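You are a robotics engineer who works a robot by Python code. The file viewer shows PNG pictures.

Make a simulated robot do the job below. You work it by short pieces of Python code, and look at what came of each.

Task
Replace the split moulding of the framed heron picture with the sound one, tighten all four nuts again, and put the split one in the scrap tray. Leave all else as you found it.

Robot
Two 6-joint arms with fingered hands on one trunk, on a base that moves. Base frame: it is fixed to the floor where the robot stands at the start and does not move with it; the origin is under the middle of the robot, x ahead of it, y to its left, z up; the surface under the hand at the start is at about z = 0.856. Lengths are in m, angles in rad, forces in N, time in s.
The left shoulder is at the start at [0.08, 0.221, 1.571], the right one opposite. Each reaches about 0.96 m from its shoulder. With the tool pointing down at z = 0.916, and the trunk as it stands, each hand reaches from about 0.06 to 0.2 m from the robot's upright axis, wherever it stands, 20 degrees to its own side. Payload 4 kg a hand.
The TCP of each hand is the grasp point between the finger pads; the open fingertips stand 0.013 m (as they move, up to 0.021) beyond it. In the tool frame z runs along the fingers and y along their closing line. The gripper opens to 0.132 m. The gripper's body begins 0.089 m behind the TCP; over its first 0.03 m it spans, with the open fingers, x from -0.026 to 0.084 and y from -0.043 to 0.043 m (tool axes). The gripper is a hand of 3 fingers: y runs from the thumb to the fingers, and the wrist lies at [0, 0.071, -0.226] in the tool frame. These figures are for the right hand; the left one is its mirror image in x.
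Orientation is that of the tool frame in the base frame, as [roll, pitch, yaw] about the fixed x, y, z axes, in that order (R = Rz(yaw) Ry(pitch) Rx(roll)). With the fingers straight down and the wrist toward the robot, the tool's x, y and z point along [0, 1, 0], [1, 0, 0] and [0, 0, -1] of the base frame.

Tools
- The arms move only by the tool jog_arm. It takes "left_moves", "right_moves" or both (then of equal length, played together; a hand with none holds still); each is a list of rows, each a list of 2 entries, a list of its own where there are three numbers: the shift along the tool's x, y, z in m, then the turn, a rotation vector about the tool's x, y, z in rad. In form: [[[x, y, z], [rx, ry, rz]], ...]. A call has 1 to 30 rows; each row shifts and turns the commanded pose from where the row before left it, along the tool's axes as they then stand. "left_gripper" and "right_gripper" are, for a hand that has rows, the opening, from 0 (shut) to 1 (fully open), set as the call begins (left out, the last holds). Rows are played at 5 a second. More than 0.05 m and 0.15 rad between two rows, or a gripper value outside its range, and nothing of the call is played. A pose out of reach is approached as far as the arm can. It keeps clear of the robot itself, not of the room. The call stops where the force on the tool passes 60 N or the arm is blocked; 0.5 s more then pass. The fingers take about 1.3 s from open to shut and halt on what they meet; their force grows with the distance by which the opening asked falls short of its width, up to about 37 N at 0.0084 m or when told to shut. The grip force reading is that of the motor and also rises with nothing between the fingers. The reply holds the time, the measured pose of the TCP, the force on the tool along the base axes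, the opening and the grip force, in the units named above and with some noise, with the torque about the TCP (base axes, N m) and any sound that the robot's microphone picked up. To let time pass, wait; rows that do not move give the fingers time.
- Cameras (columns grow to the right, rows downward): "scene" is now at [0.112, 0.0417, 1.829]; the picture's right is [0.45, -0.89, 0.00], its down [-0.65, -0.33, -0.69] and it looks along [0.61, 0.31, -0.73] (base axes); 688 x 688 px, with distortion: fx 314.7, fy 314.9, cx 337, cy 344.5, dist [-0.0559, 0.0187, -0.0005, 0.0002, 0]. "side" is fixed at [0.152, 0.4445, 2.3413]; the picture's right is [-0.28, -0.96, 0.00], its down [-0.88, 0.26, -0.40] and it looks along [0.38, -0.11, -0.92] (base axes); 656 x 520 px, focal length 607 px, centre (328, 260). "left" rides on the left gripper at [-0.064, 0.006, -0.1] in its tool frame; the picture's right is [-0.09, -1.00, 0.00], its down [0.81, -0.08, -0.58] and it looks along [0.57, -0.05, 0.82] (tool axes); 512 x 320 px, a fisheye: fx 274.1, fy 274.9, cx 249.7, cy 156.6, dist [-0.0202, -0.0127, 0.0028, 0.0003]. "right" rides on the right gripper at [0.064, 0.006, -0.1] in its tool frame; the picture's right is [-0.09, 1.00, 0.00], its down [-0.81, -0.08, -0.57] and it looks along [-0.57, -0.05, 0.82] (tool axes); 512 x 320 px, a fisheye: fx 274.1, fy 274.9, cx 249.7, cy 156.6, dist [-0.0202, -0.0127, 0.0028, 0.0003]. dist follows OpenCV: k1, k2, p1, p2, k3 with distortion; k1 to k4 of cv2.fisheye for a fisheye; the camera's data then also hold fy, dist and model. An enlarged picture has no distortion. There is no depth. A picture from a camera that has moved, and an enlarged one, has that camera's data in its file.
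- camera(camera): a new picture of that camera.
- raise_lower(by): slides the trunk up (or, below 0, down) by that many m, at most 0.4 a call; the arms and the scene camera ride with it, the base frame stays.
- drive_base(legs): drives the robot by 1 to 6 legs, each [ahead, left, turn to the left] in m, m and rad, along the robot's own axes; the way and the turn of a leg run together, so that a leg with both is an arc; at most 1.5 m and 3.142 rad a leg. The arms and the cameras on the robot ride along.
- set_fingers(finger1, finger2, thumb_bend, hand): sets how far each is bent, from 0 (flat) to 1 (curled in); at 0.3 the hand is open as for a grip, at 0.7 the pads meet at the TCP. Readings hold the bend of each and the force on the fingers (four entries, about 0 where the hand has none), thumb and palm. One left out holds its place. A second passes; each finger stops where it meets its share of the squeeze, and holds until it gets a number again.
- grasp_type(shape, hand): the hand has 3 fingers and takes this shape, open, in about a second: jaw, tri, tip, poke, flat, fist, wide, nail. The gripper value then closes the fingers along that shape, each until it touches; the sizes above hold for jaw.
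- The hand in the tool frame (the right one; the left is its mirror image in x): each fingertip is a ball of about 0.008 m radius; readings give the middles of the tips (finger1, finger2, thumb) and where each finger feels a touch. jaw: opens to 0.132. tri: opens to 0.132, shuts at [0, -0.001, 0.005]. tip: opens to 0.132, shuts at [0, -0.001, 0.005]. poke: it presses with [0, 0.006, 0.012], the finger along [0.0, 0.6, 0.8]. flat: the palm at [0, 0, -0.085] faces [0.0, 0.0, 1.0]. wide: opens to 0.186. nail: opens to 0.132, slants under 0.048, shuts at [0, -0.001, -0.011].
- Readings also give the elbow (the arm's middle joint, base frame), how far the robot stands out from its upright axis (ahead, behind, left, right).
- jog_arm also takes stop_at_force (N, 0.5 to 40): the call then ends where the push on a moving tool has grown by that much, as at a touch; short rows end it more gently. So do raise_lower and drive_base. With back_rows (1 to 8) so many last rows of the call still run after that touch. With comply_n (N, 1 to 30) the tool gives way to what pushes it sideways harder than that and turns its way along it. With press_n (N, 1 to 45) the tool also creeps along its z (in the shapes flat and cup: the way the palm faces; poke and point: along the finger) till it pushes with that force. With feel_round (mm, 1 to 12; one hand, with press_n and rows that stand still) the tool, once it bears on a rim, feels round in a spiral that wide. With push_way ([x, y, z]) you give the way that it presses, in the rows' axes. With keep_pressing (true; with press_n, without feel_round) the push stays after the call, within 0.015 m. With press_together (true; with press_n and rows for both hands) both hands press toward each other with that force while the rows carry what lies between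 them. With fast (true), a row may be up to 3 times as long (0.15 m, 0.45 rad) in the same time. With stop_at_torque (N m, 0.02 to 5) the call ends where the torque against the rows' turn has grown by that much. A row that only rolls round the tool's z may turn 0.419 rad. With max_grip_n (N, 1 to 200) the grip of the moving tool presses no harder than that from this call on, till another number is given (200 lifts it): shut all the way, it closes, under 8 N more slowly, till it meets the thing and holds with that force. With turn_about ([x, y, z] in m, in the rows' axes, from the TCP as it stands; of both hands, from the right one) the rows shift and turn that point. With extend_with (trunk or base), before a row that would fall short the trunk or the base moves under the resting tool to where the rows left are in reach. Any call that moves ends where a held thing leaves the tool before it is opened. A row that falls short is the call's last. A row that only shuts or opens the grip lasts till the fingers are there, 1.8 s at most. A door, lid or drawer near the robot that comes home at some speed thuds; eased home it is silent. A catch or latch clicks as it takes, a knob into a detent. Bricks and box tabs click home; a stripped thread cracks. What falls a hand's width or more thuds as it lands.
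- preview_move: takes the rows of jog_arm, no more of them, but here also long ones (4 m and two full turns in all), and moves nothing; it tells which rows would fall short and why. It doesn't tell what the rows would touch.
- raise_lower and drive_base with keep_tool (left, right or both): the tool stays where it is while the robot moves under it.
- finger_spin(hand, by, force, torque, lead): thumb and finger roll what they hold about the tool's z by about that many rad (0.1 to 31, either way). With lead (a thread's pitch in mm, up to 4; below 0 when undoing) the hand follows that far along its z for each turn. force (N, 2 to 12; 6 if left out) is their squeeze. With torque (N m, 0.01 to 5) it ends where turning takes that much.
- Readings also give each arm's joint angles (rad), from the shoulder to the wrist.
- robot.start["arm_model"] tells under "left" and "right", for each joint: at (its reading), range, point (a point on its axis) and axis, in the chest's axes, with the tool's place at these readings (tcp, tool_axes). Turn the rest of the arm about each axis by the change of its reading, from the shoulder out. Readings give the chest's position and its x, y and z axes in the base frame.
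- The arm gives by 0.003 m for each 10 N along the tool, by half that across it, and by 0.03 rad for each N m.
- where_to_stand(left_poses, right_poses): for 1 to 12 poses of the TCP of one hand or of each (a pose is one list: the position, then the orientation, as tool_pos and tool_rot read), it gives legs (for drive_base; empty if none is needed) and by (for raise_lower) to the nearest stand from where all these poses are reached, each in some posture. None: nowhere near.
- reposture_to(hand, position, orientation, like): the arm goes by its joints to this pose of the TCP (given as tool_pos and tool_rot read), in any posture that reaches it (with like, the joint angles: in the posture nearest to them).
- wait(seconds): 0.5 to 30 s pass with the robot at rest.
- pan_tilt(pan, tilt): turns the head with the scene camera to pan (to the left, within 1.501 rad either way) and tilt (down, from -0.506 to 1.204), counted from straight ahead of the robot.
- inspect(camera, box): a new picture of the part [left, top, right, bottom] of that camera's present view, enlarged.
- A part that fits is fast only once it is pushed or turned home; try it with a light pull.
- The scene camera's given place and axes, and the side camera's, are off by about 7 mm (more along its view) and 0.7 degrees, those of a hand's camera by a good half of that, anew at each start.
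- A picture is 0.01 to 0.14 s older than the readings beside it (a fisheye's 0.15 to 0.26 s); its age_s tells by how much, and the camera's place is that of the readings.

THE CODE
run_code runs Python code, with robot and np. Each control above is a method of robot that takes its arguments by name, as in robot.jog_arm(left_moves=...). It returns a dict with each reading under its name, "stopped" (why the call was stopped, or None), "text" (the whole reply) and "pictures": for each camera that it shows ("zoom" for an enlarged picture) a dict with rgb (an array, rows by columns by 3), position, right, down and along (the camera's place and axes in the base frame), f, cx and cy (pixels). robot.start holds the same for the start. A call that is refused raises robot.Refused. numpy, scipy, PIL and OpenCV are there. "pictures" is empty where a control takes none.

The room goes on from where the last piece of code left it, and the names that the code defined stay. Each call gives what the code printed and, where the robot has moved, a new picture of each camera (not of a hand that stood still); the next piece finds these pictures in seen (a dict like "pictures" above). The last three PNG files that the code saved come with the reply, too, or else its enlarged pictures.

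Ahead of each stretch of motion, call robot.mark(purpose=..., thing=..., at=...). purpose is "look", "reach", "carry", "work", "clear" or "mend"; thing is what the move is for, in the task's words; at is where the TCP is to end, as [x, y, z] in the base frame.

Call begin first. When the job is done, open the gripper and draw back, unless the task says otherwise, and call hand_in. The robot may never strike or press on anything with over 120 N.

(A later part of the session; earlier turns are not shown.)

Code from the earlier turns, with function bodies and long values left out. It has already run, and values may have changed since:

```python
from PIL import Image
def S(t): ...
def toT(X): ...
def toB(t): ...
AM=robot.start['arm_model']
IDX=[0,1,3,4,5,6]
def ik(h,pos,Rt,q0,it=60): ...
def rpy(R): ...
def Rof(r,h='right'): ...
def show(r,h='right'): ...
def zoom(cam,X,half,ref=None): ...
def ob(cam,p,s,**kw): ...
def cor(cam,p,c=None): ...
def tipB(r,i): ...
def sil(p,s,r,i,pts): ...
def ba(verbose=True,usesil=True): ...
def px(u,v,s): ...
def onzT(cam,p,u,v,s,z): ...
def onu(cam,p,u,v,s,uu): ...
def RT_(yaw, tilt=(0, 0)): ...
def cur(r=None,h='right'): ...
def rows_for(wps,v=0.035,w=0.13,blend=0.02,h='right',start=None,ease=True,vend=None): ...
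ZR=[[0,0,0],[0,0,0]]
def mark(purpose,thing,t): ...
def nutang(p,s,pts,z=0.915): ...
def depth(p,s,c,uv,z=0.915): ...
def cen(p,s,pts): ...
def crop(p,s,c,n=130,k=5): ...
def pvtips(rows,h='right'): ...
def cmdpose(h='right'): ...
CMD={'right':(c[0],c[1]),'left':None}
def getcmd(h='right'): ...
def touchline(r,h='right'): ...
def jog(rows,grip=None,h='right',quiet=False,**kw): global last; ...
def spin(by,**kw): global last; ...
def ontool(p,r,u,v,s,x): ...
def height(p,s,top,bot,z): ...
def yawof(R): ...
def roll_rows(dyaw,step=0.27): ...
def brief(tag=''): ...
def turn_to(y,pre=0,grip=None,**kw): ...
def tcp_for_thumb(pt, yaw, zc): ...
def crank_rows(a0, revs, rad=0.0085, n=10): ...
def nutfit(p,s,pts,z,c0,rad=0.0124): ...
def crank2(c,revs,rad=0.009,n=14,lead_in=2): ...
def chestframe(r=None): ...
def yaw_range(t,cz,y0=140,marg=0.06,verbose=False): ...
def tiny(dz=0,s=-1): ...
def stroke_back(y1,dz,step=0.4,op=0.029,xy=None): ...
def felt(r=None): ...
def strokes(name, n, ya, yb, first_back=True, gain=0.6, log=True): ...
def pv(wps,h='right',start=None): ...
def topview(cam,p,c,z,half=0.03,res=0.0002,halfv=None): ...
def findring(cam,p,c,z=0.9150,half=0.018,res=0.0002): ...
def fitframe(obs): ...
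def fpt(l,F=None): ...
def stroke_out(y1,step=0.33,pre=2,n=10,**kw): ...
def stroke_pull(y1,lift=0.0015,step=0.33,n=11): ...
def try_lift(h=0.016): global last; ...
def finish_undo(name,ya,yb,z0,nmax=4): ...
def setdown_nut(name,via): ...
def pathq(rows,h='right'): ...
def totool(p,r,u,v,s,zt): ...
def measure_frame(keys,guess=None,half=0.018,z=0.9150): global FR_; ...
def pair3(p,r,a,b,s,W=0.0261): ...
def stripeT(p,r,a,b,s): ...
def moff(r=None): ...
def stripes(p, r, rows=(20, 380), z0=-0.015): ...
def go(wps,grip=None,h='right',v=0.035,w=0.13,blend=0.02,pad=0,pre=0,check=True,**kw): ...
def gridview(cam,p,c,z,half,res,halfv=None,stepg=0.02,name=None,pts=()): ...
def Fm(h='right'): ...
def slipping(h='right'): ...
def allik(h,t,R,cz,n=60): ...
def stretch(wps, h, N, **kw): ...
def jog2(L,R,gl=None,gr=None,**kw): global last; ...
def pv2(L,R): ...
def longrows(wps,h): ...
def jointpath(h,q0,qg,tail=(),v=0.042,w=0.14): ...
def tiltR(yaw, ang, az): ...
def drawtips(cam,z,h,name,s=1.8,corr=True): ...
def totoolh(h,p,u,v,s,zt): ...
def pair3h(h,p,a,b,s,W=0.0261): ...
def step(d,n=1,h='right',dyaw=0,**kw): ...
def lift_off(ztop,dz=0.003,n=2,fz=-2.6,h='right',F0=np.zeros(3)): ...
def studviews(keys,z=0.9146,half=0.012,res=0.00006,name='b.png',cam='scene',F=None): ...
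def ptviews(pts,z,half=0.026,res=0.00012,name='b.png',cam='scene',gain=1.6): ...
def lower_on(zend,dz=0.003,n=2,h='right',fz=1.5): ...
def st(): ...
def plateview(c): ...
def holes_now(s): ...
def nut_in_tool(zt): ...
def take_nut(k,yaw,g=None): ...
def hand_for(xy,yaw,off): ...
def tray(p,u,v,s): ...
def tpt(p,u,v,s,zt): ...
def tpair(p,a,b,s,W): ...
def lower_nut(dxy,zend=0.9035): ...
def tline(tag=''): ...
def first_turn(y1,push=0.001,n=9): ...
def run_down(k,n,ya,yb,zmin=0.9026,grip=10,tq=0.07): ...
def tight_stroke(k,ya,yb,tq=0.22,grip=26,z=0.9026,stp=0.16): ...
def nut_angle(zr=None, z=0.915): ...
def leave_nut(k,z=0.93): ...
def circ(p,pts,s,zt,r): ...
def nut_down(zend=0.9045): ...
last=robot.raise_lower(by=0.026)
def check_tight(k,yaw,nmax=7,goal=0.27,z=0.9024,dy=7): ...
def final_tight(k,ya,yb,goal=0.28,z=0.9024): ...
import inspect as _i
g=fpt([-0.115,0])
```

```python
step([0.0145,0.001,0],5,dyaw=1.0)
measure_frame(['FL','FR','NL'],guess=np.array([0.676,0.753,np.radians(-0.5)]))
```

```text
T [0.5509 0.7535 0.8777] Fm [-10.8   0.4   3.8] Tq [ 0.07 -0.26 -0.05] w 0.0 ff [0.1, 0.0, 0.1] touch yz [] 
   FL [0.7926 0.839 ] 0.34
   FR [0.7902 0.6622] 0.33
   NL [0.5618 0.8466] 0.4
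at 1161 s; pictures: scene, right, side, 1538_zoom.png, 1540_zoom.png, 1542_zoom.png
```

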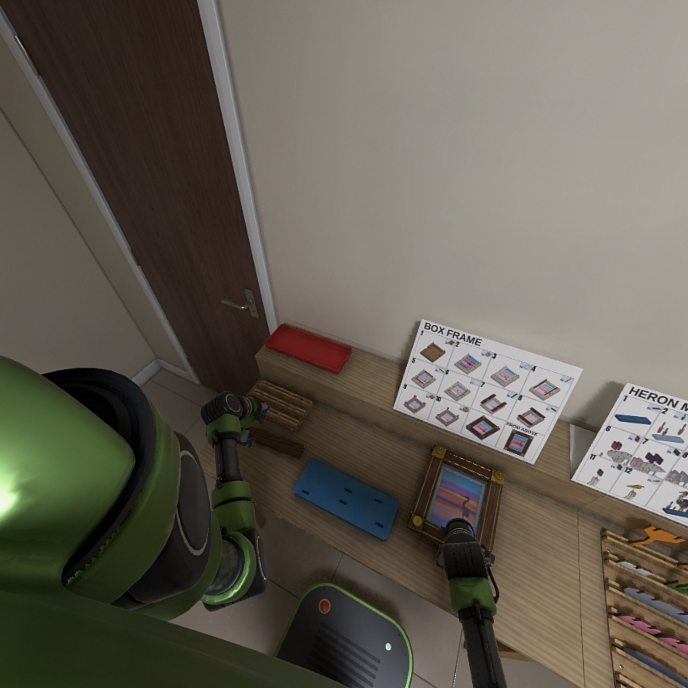

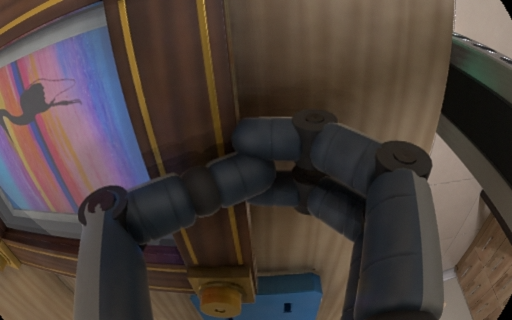

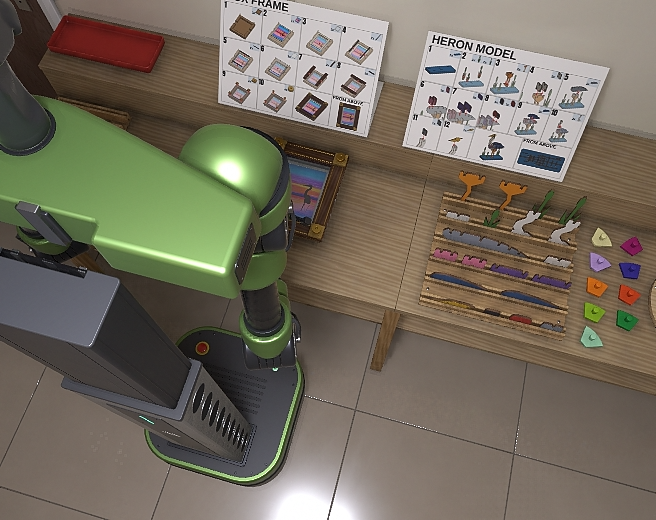

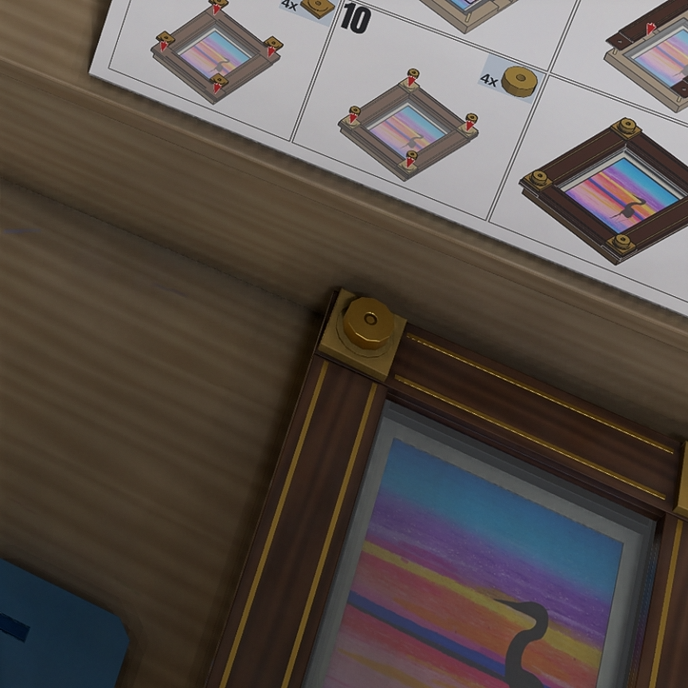

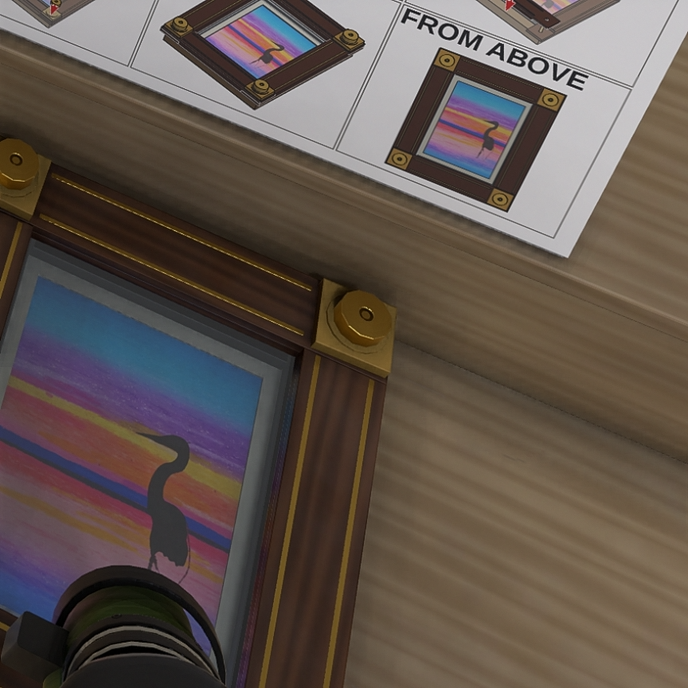

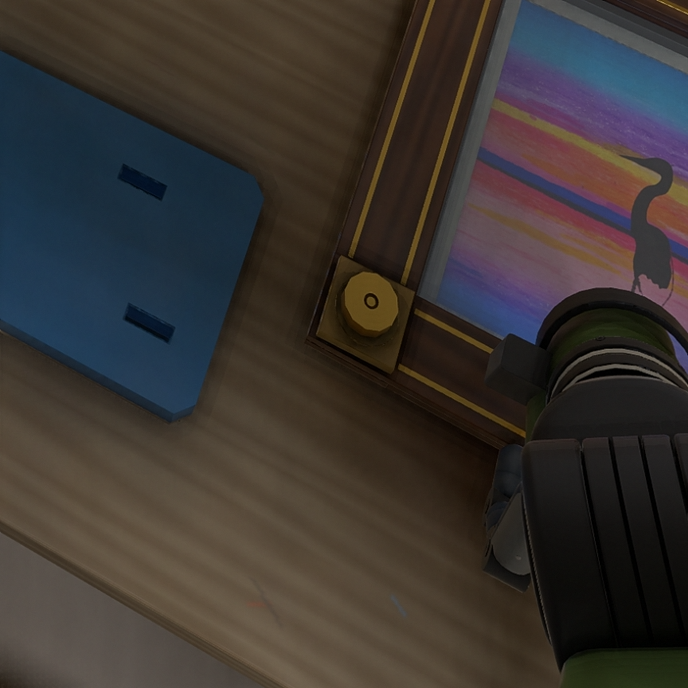

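```python
measure_frame(['FL','FR','NL'],guess=np.array([0.690,0.751,np.radians(-1.5)]))
print(last['right_fingertips'], last['right_finger forces'], last.get('right_touch'))
studviews(['FL','FR','NL','NR'],half=0.02,res=0.0001)
```

```text
FL [0.8095 0.8378] 0.82
   FR [0.8054 0.6578] 0.81
   NL [0.5798 0.8434] 0.93
frame [0.6925 0.7506] -1.38 deg res 0.0001
[[0.0122, 0.0037, -0.0145], [-0.0123, 0.0029, -0.0155], [-0.0001, 0.0071, -0.0203]] [0.1, 0.0, 0.1, 0.0, 0.1, 0.0] None
FL [0.8097 0.8378]
FR [0.8053 0.6578]
NL [0.5797 0.8433]
NR [0.5754 0.6634]
at 1161 s; pictures: b.png
```

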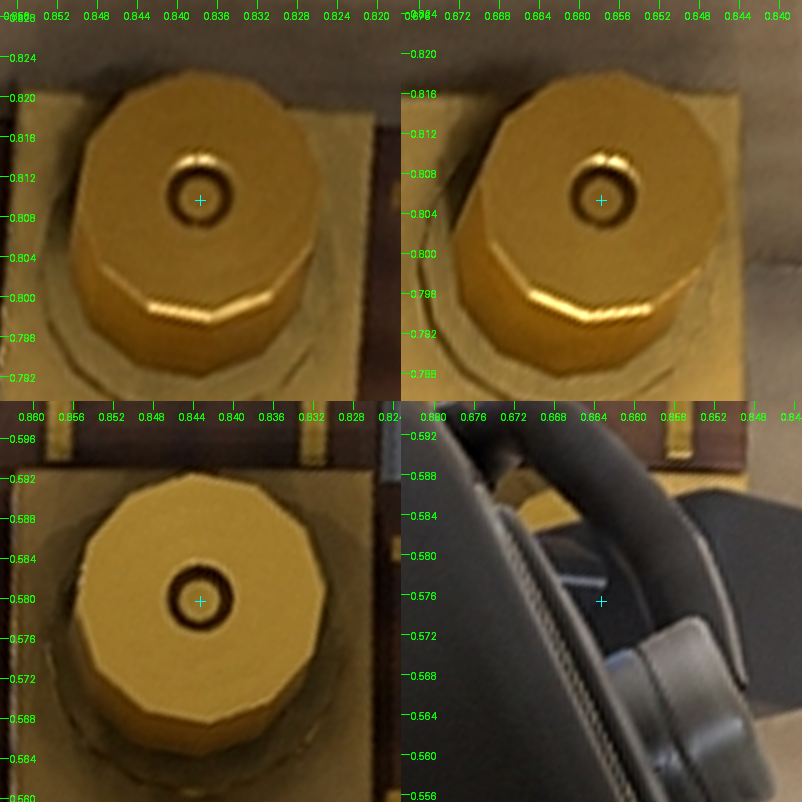

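```python
p,R=getcmd('right'); t=toT(p); print(t,yawof(R))
wps=[([t[0]-0.012,t[1],t[2]+0.012],yawof(R),0.006),([t[0]-0.025,t[1]-0.005,0.94],178),([0.52,0.66,1.05],160),([0.52,0.58,1.14],150)]
rows=rows_for(wps,0.04,0.13,0.02,'right',start=getcmd('right'))
Q=pathq(rows,'right'); print(len(rows)); print(Q.round(3))
```

```text
[0.5551 0.755  0.8775] 180.20000000000033
12
[[-0.362 -0.316  1.67  -0.343 -0.72  -2.605  0.     0.397]
 [-0.367 -0.329  1.692 -0.344 -0.731 -2.602  0.     0.4  ]
 [-0.373 -0.341  1.715 -0.344 -0.742 -2.6    0.     0.402]
 [-0.381 -0.379  1.815 -0.343 -0.81  -2.595  0.     0.407]
 [-0.364 -0.423  1.951 -0.337 -0.906 -2.601  0.     0.401]
 [-0.289 -0.453  2.059 -0.326 -0.983 -2.62   0.     0.382]
 [-0.205 -0.472  2.158 -0.312 -1.059 -2.647  0.     0.355]
 [-0.116 -0.48   2.249 -0.298 -1.138 -2.679  0.     0.317]
 [-0.014 -0.47   2.329 -0.266 -1.215 -2.741  0.     0.237]
 [ 0.093 -0.441  2.398 -0.226 -1.298 -2.816  0.     0.168]
 [ 0.197 -0.393  2.456 -0.191 -1.392 -2.882  0.     0.109]
 [ 0.247 -0.362  2.481 -0.175 -1.444 -2.911  0.     0.084]]
at 1161 s; pictures: none, as the robot has not moved
```

```python
mark('clear','framed heron picture',[0.52,0.58,1.11])
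go([([t[0]-0.012,t[1],t[2]+0.012],yawof(R),0.006),([t[0]-0.022,t[1]-0.003,0.925],179,0.015)],v=0.02)
go([([0.52,0.66,1.04],160),([0.52,0.58,1.11],150)],grip=0.046,v=0.04,pad=1)
measure_frame(['FL','FR','NL','NR'])
```

```text
t 1162.1 stop stopped in row 3 (right hand): the held thing left the tool; the commanded pose is now the measured one | T [0.5501 0.7549 0.8824] yaw 179.83 zax [-0.0016  0.002  -1.    ] | F [-3.1  0.3  8.1] Tq [ 0.03 -0.09 -0.03] | w 0.0 gf 19.8 ff [0.0, 0.0, 0.0, 0.1, 0.0, 0.0] | q [-0.361, -0.335, 0.0, 1.695, -0.346, -0.721, -2.597] chest z 1.5838
   >> ['stopped in row 3 (right hand): the held thing left the tool; the commanded pose is now the measured one']
Traceback (most recent call last):
  File "code209", line 3, in <module>
    go([([t[0]-0.012,t[1],t[2]+0.012],yawof(R),0.006),([t[0]-0.022,t[1]-0.003,0.925],179,0.015)],v=0.02)
    ~~^^^^^^^^^^^^^^^^^^^^^^^^^^^^^^^^^^^^^^^^^^^^^^^^^^^^^^^^^^^^^^^^^^^^^^^^^^^^^^^^^^^^^^^^^^^^^^^^^^
  File "code84", line 10, in go
    if 'left the tool' in r['text']: raise RuntimeError('lost it')
                                     ^^^^^^^^^^^^^^^^^^^^^^^^^^^^^
RuntimeError: lost it
at 1162 s; pictures: scene, right, side
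```

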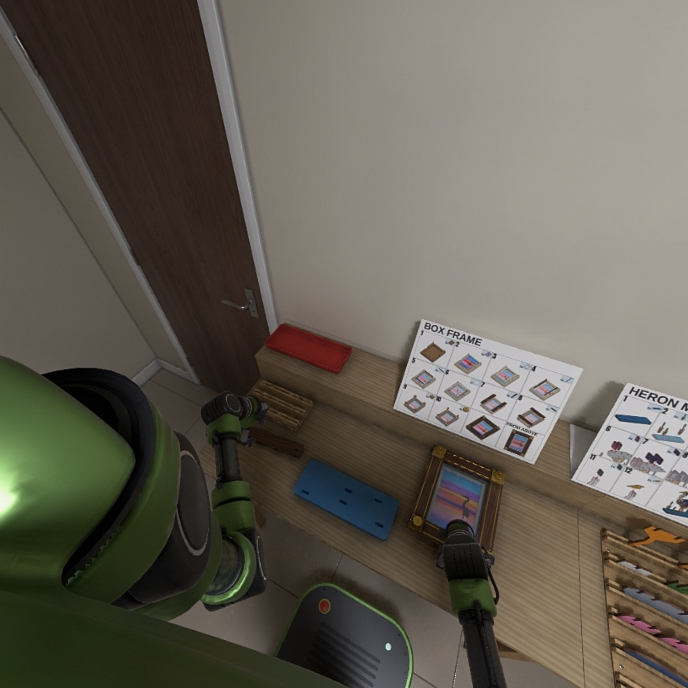

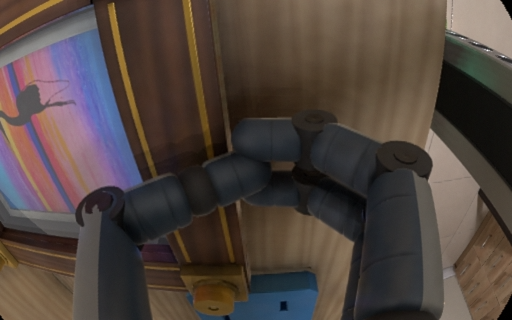

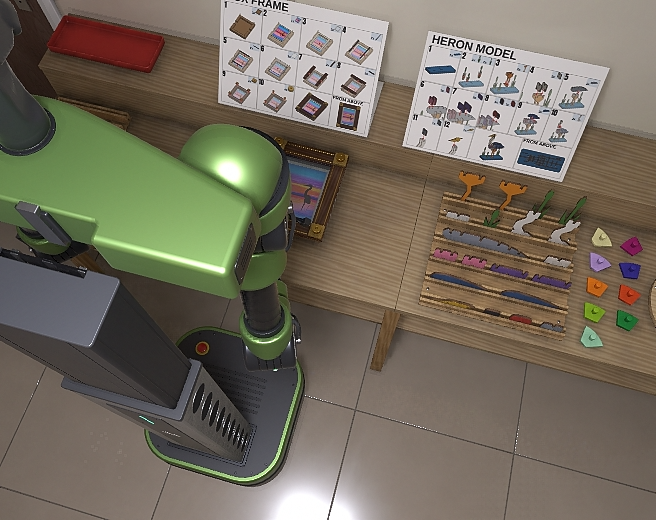

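```python
p,R=getcmd('right'); t=toT(p); print(t)
step([-0.004,0,0.014],2)
```

```text
[0.552  0.754  0.8803]
T [0.5477 0.7541 0.8941] Fm [-0.2  0.   0.4] Tq [-0.02 -0.01  0.01] w 0.0 ff [0.0, 0.0, 0.0] touch yz []
at 1164 s; pictures: scene, right, side
```

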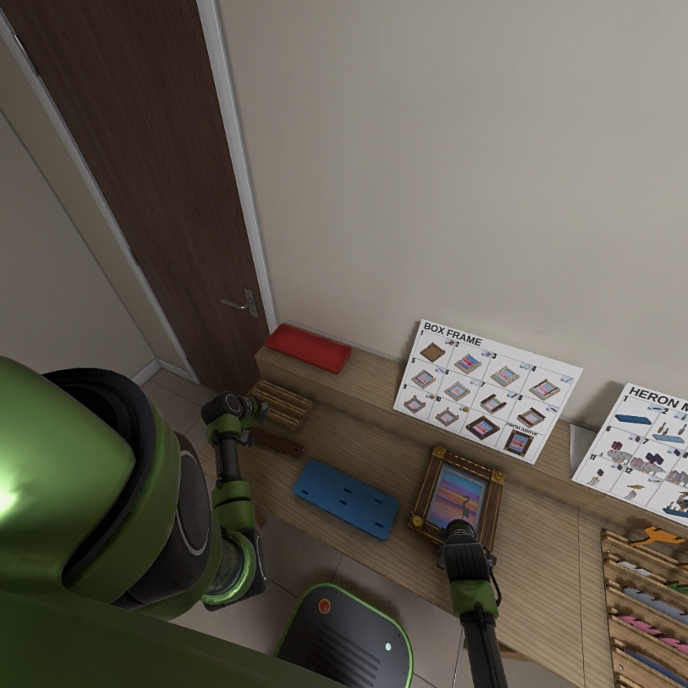

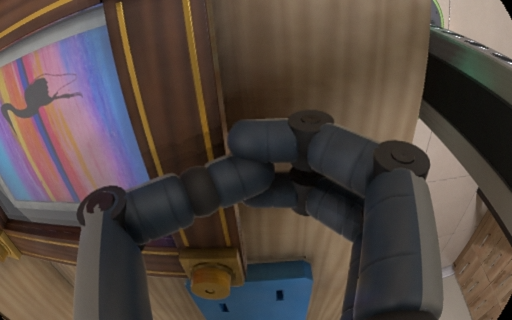

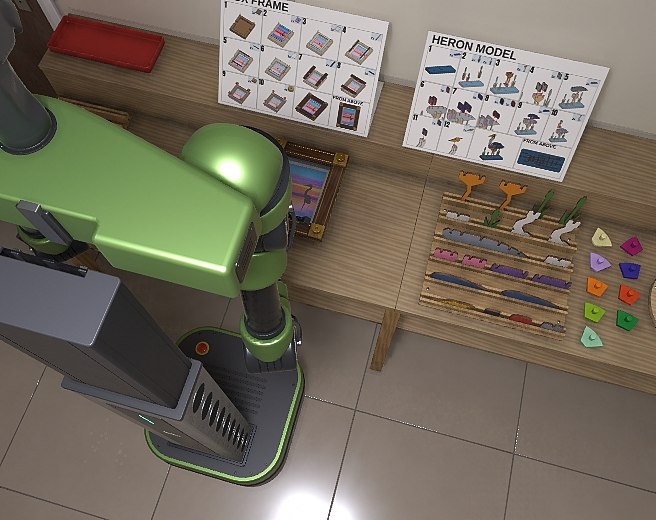

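```python
go([([0.535,0.752,0.945],179),([0.52,0.66,1.04],160),([0.52,0.58,1.11],150)],grip=0.046,v=0.04,pad=1)
measure_frame(['FL','FR','NL','NR'])
```

```text
t 1168.3 stop None | T [0.5196 0.5775 1.1098] yaw 149.92 zax [ 0.0036 -0.0009 -1.    ] | F [ 0.5 -0.   0.8] Tq [-0.01  0.04  0.01] | w 0.0454 gf 0.1 ff [0.0, 0.1, 0.1, 0.1, 0.0, 0.1] | q [0.278, -0.417, 0.0, 2.424, -0.157, -1.323, -2.916] chest z 1.5828
   FL [0.8097 0.8378] 0.82
   FR [0.8053 0.6578] 0.82
   NL [0.5799 0.8433] 0.93
   NR [0.5756 0.6634] 0.92
frame [0.6926 0.7506] -1.38 deg res 0.0001
at 1168 s; pictures: scene, right, side, 1570_zoom.png, 1572_zoom.png, 1574_zoom.png
```

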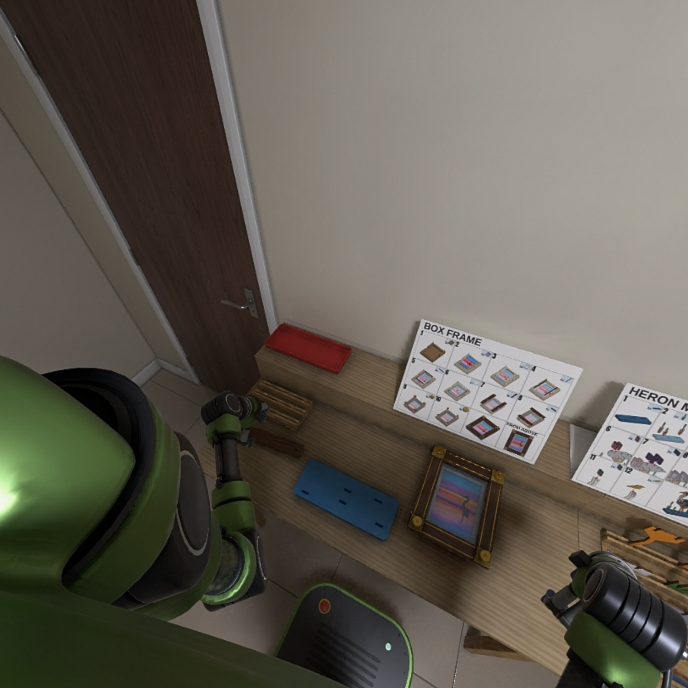

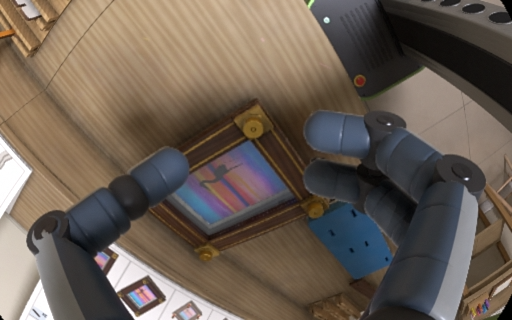

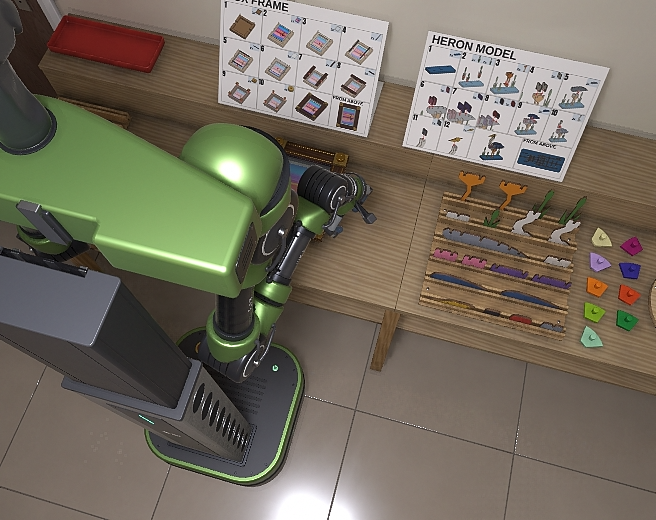

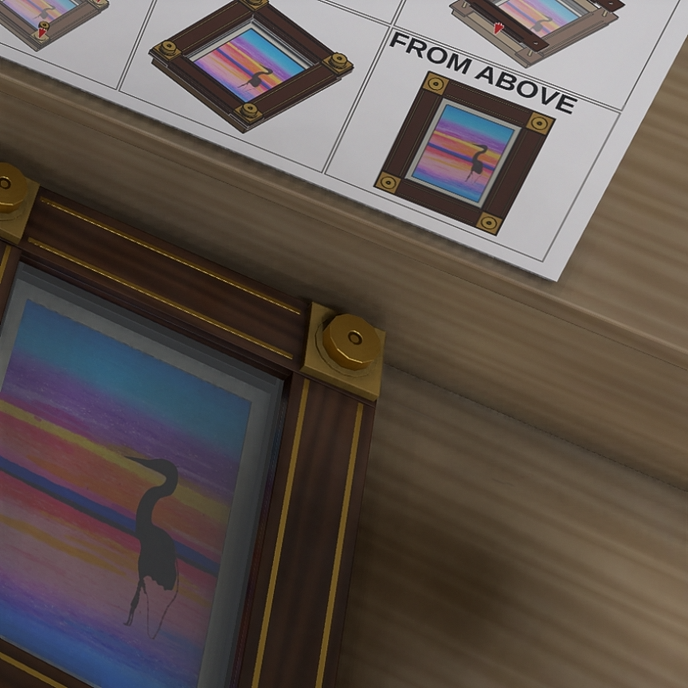

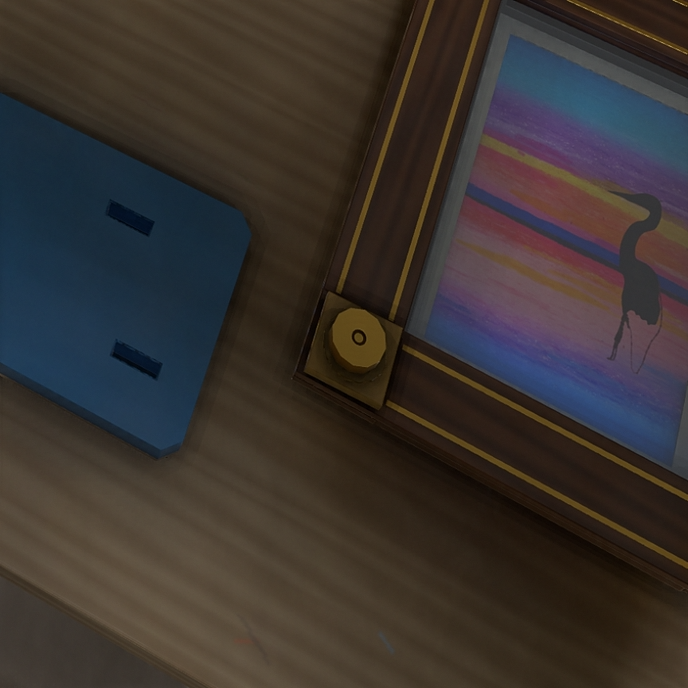

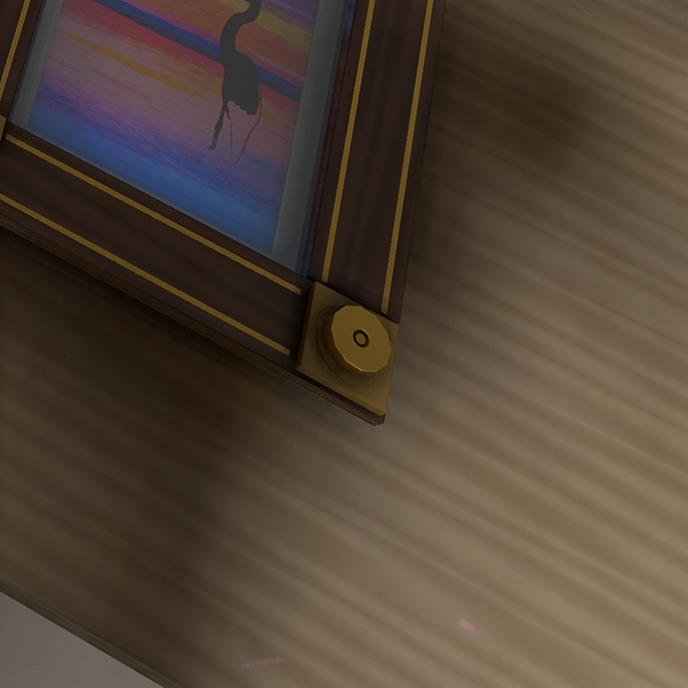

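```python
zs=zoom('scene',toB([0.61,1.33,0.866]),70)
a=gridview('scene',zs,np.array([0.61,1.36]),0.8663,0.08,0.0004,halfv=0.17,stepg=0.02,name='a.png')
pl=robot.camera(camera='left')['pictures']['left']
b=gridview('left',pl,np.array([0.61,1.36]),0.8663,0.08,0.0004,halfv=0.17,stepg=0.02,name='b.png')
Image.fromarray(pl['rgb']).resize((1024,640)).save('c.png')
```

```text
at 1168 s; pictures: a.png, b.png, c.png
```

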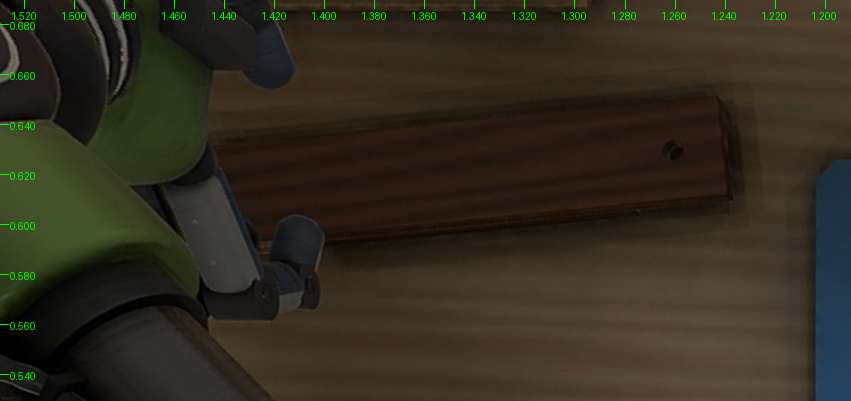

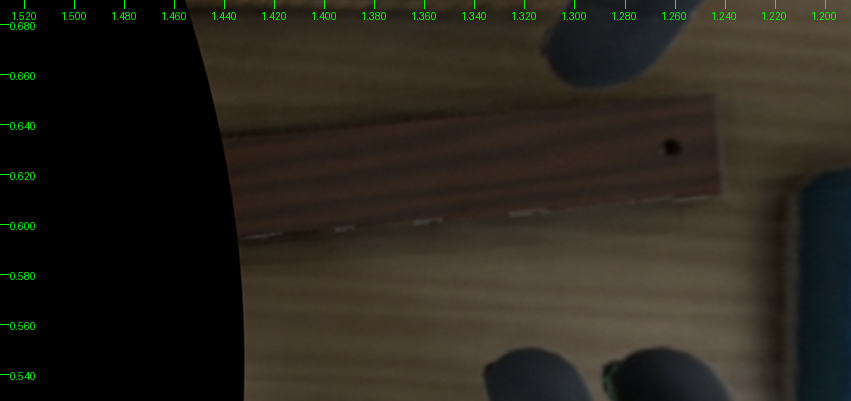

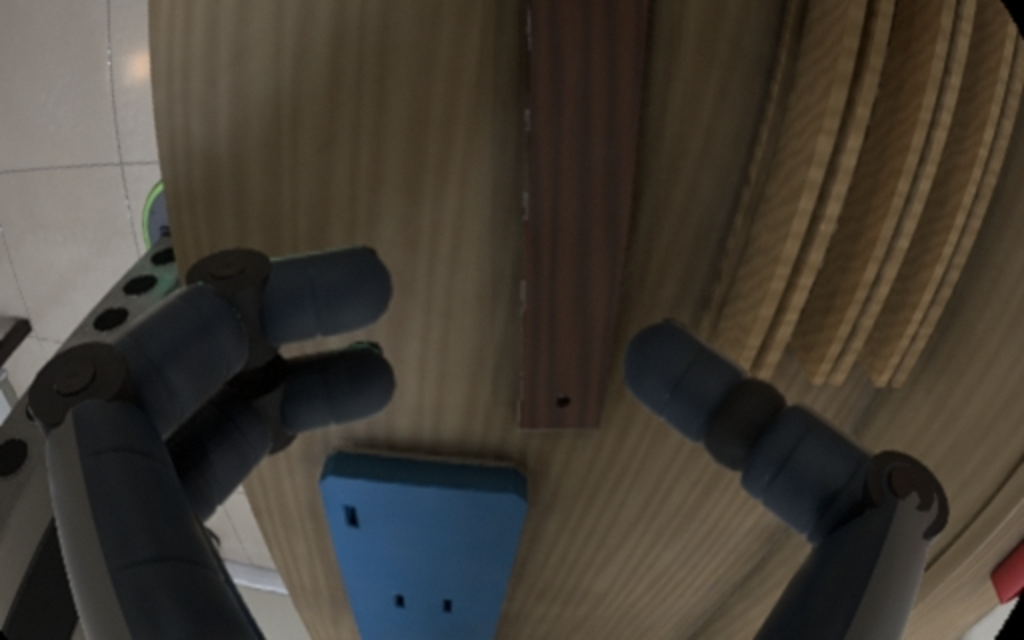

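```python
zs=zoom('scene',toB([0.945,1.39,1.0]),60)
zd=zoom('side',toB([0.945,1.39,1.0]),80)
a=gridview('scene',zs,np.array([0.945,1.39]),1.01,0.10,0.0005,halfv=0.2,stepg=0.02)
b=gridview('side',zd,np.array([0.945,1.39]),1.01,0.10,0.0005,halfv=0.2,stepg=0.02)
im=np.vstack([np.array(a),np.array(b)]).astype(float)
Image.fromarray(np.clip(im*1.5,0,255).astype(np.uint8)).save('a.png')
Image.fromarray(np.clip(zs['rgb']*1.5,0,255).astype(np.uint8)).save('b.png'); Image.fromarray(np.clip(zd['rgb']*1.5,0,255).astype(np.uint8)).save('c.png')
```

```text
at 1168 s; pictures: a.png, b.png, c.png
```

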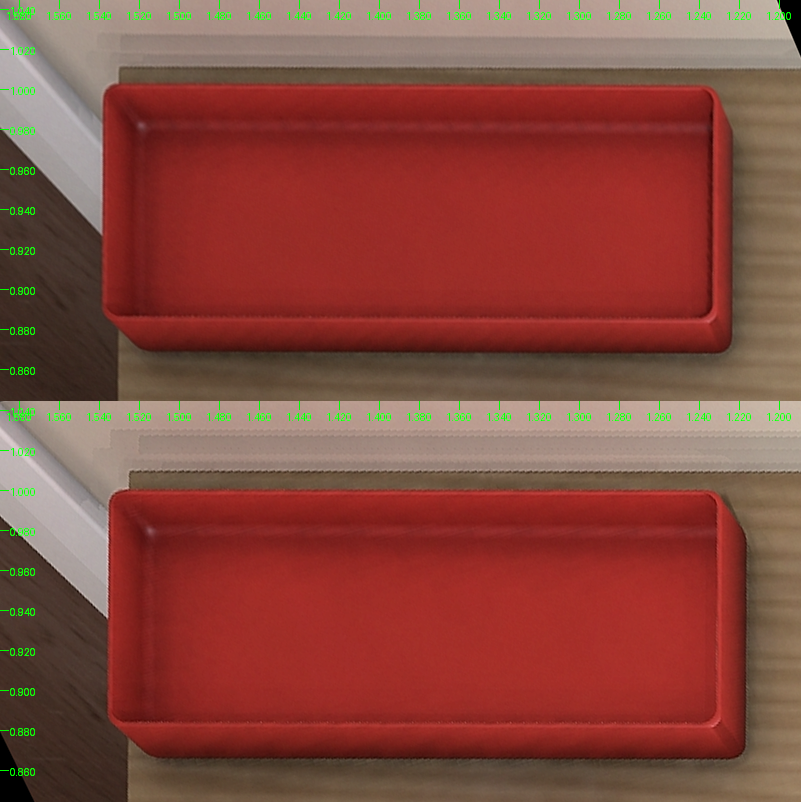

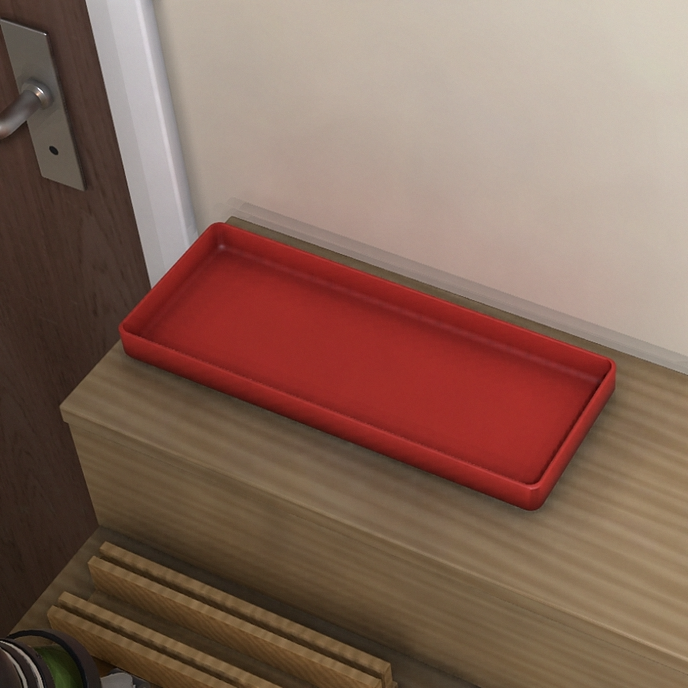

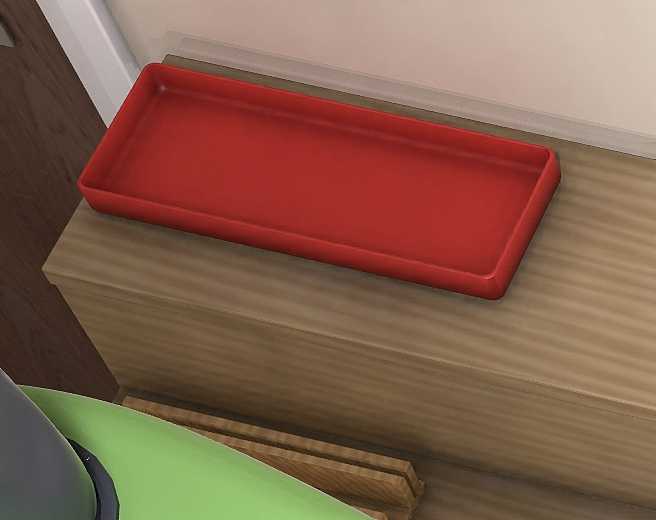

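```python
def pathq_cz(wps,cz,q0,h='left'):
    cp,cR=chestframe(); cp=cp.copy(); cp[2]=cz; q=np.array(q0); out=[]
    for (a,ya),(b,yb) in zip(wps[:-1],wps[1:]):
        for s in np.linspace(0,1,6)[1:]:
            t=np.array(a)*(1-s)+np.array(b)*s; y=ya*(1-s)+yb*s
            q,e,m=ik(h,cR.T@(toB(t)-cp),cR.T@Rof(y),q); out.append([*t,*q[IDX],e,m])
    return np.array(out)
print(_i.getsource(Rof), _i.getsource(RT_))
wp=[([0.593,1.371,0.956],180),([0.62,1.375,0.848],185),([0.66,1.378,1.0],183),([0.78,1.385,1.045],180),([0.942,1.389,1.04],180),([0.942,1.389,0.982],180)]
np.set_printoptions(linewidth=200,suppress=True)
for cz in (1.47,1.45,1.43,1.41):
    Q=pathq_cz(wp,cz,last['left_joint angles']); print(cz); print(Q[[0,4,9,14,17,19,24]].round(3))
print(last['left_elbow'], toT(last['left_elbow']), toT(last['right_elbow']))
```

```text
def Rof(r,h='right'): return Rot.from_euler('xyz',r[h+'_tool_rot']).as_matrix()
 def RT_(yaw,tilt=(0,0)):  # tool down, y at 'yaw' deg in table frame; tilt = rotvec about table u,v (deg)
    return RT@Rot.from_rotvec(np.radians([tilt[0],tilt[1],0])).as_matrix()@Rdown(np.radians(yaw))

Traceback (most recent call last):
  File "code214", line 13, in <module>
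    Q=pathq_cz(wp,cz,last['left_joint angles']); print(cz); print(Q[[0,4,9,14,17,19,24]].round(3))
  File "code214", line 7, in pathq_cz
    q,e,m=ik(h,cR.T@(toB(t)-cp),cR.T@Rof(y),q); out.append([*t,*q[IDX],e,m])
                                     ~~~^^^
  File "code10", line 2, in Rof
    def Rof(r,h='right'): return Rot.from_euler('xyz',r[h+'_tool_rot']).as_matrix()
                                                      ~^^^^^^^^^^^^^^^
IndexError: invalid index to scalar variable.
at 1168 s; pictures: none, as the robot has not moved
```

```python
def pathq_cz(wps,cz,q0,h='left'):
    cp,cR=chestframe(); cp=cp.copy(); cp[2]=cz; q=np.array(q0); out=[]
    for (a,ya),(b,yb) in zip(wps[:-1],wps[1:]):
        for s in np.linspace(0,1,6)[1:]:
            t=np.array(a)*(1-s)+np.array(b)*s; y=ya*(1-s)+yb*s
            q,e,m=ik(h,cR.T@(toB(t)-cp),cR.T@RT_(y),q); out.append([*t,*q[IDX],e,m])
    return np.array(out)
for cz in (1.47,1.45,1.43,1.41):
    Q=pathq_cz(wp,cz,last['left_joint angles']); print(cz); print(Q[[0,4,9,14,17,19,24]].round(3))
print(toT(last['left_elbow']), toT(last['right_elbow']))
print(np.array(AM['left']['range']).round(2))
```

```text
1.47
[[ 0.598  1.372  0.934  0.771 -0.002  1.869  0.465 -1.344  2.411  0.     0.591]
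 [ 0.62   1.375  0.848  0.729  0.024  1.588  0.451 -1.066  2.397  0.     0.605]
 [ 0.66   1.378  1.     0.677  0.17   1.858  0.385 -1.441  2.59   0.     0.412]
 [ 0.78   1.385  1.045  0.551  0.475  1.548  0.345 -1.412  2.65   0.     0.352]
 [ 0.877  1.387  1.042  0.473  0.719  1.116  0.315 -1.211  2.659  0.     0.342]
 [ 0.942  1.389  1.04   0.432  0.976  0.625  0.327 -0.976  2.62   0.     0.382]
 [ 0.942  1.389  0.982  0.431  1.066  0.274  0.407 -0.728  2.497  0.004  0.239]]
1.45
[[ 0.598  1.372  0.934  0.771  0.01   1.916  0.46  -1.396  2.438  0.     0.564]
 [ 0.62   1.375  0.848  0.729  0.022  1.649  0.438 -1.119  2.425  0.     0.577]
 [ 0.66   1.378  1.     0.677  0.19   1.895  0.383 -1.493  2.611  0.     0.391]
 [ 0.78   1.385  1.045  0.551  0.494  1.578  0.342 -1.458  2.667  0.     0.335]
 [ 0.877  1.387  1.042  0.473  0.731  1.153  0.309 -1.258  2.675  0.     0.326]
 [ 0.942  1.389  1.04   0.432  0.97   0.694  0.314 -1.036  2.644  0.     0.358]
 [ 0.942  1.389  0.982  0.431  1.03   0.406  0.372 -0.82   2.548  0.     0.371]]
1.43
[[ 0.598  1.372  0.934  0.771  0.024  1.96   0.456 -1.448  2.464  0.     0.538]
 [ 0.62   1.375  0.848  0.729  0.023  1.705  0.427 -1.171  2.452  0.     0.55 ]
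 [ 0.66   1.378  1.     0.677  0.213  1.928  0.382 -1.545  2.632  0.     0.37 ]
 [ 0.78   1.385  1.045  0.551  0.516  1.604  0.341 -1.504  2.683  0.     0.319]
 [ 0.877  1.387  1.042  0.473  0.746  1.186  0.305 -1.303  2.69   0.     0.312]
 [ 0.942  1.389  1.04   0.432  0.972  0.75   0.304 -1.09   2.663  0.     0.339]
 [ 0.942  1.389  0.982  0.431  0.99   0.544  0.343 -0.913  2.593  0.     0.409]]
1.41
[[ 0.598  1.372  0.934  0.771  0.042  2.001  0.453 -1.501  2.49   0.     0.506]
 [ 0.62   1.375  0.848  0.729  0.027  1.759  0.418 -1.224  2.477  0.     0.525]
 [ 0.66   1.378  1.     0.677  0.238  1.959  0.382 -1.597  2.653  0.     0.349]
 [ 0.78   1.385  1.045  0.551  0.54   1.628  0.34  -1.549  2.699  0.     0.303]
 [ 0.877  1.387  1.042  0.473  0.763  1.214  0.302 -1.347  2.704  0.     0.298]
 [ 0.942  1.389  1.04   0.432  0.978  0.795  0.297 -1.14   2.68   0.     0.322]
 [ 0.942  1.389  0.982  0.432  0.975  0.633  0.325 -0.982  2.623  0.     0.379]]
[0.2754 1.1332 1.2059] [0.1446 0.702  1.2258]
[[-1.87  1.87]
 [-1.15  2.16]
 [ 0.    0.  ]
 [ 0.03  2.57]
 [-2.86  2.86]
 [-2.01  2.01]
 [-3.    3.  ]]
at 1168 s; pictures: none, as the robot has not moved
```

```python
mark('reach','split moulding',[0.620,1.375,0.848])
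last=robot.raise_lower(by=-0.153,keep_tool='left'); CMD['left']=None; CMD['right']=None
show(last,'left'); show(last,'right'); print(last['stopped'])
```

```text
t 1171.1 stop None | T [0.5951 1.3713 0.9584] yaw 179.78 zax [-0.0026  0.009  -1.    ] | F [-0.6  0.1 -0.1] Tq [-0.02 -0.01  0.01] | w 0.0463 gf 0.0 ff [0.0, 0.0, 0.1, 0.0, 0.0, 0.0] | q [0.778, 0.033, 0.0, 2.032, 0.461, -1.527, 2.471] chest z 1.431
t 1171.1 stop None | T [0.5205 0.5766 0.9571] yaw 149.92 zax [ 0.0024  0.0009 -1.    ] | F [-0.2  0.1  0. ] Tq [-0.    0.02 -0.03] | w 0.0454 gf 0.1 ff [0.0, 0.1, 0.1, 0.0, 0.1, 0.1] | q [0.274, -0.415, 0.0, 2.424, -0.161, -1.325, -2.915] chest z 1.431
None
at 1171 s; pictures: scene, right, side
```

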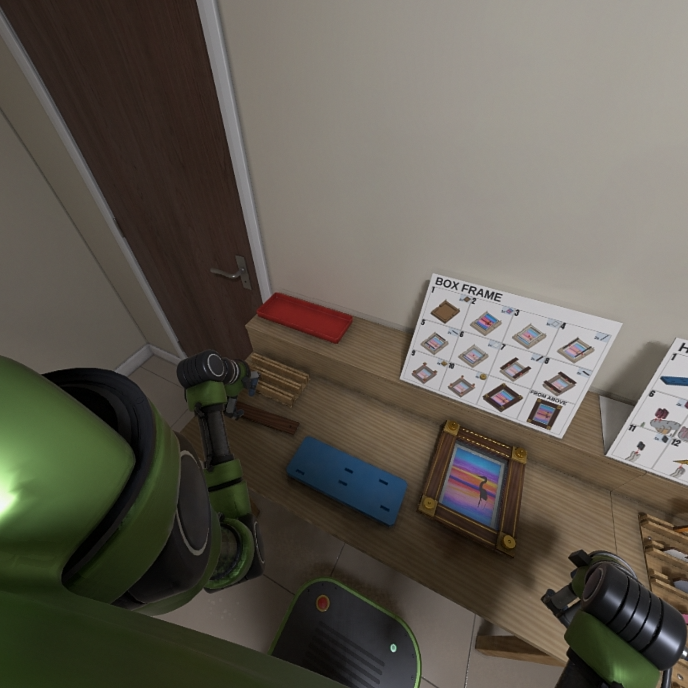

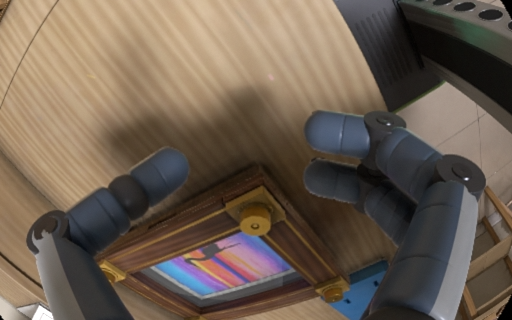

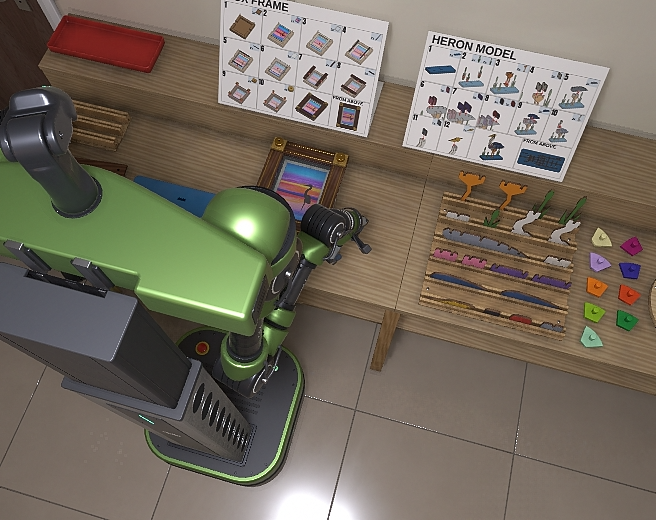

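```python
zs2=zoom('scene',toB([0.945,1.39,1.0]),60)
ims=[]
for z in (1.003,):
    for cam,p in (('scene',zs),('scene',zs2),('side',zd)):
        ims.append(np.array(gridview(cam,p,np.array([0.945,1.39]),z,0.08,0.0005,halfv=0.2,stepg=0.02)))
Image.fromarray(np.clip(np.vstack(ims)*1.5,0,255).astype(np.uint8)).save('a.png')
go([([0.618,1.375,0.905],184),([0.6195,1.375,0.878],185)],h='left',v=0.03,pad=2,check=False)
pl=robot.camera(camera='left')['pictures']['left']
b=gridview('left',pl,np.array([0.62,1.33]),0.8663,0.06,0.0003,halfv=0.10,stepg=0.01,pts=[toT(cur(h='left')[0])[:2]])
Image.fromarray(np.clip(np.array(b)*1.6,0,255).astype(np.uint8)).save('b.png')
```

```text
t 1172.4 stop None | T [0.6176 1.3738 0.877 ] yaw -174.78 zax [-0.0024 -0.0022 -1.    ] | F [0.  0.5 0.6] Tq [0.01 0.02 0.01] | w 0.0463 gf 0.1 ff [0.0, 0.0, 0.1, 0.0, 0.0, 0.0] | q [0.731, 0.017, 0.0, 1.806, 0.412, -1.257, 2.496] chest z 1.4311
at 1172 s; pictures: scene, left, side, a.png, b.png
```

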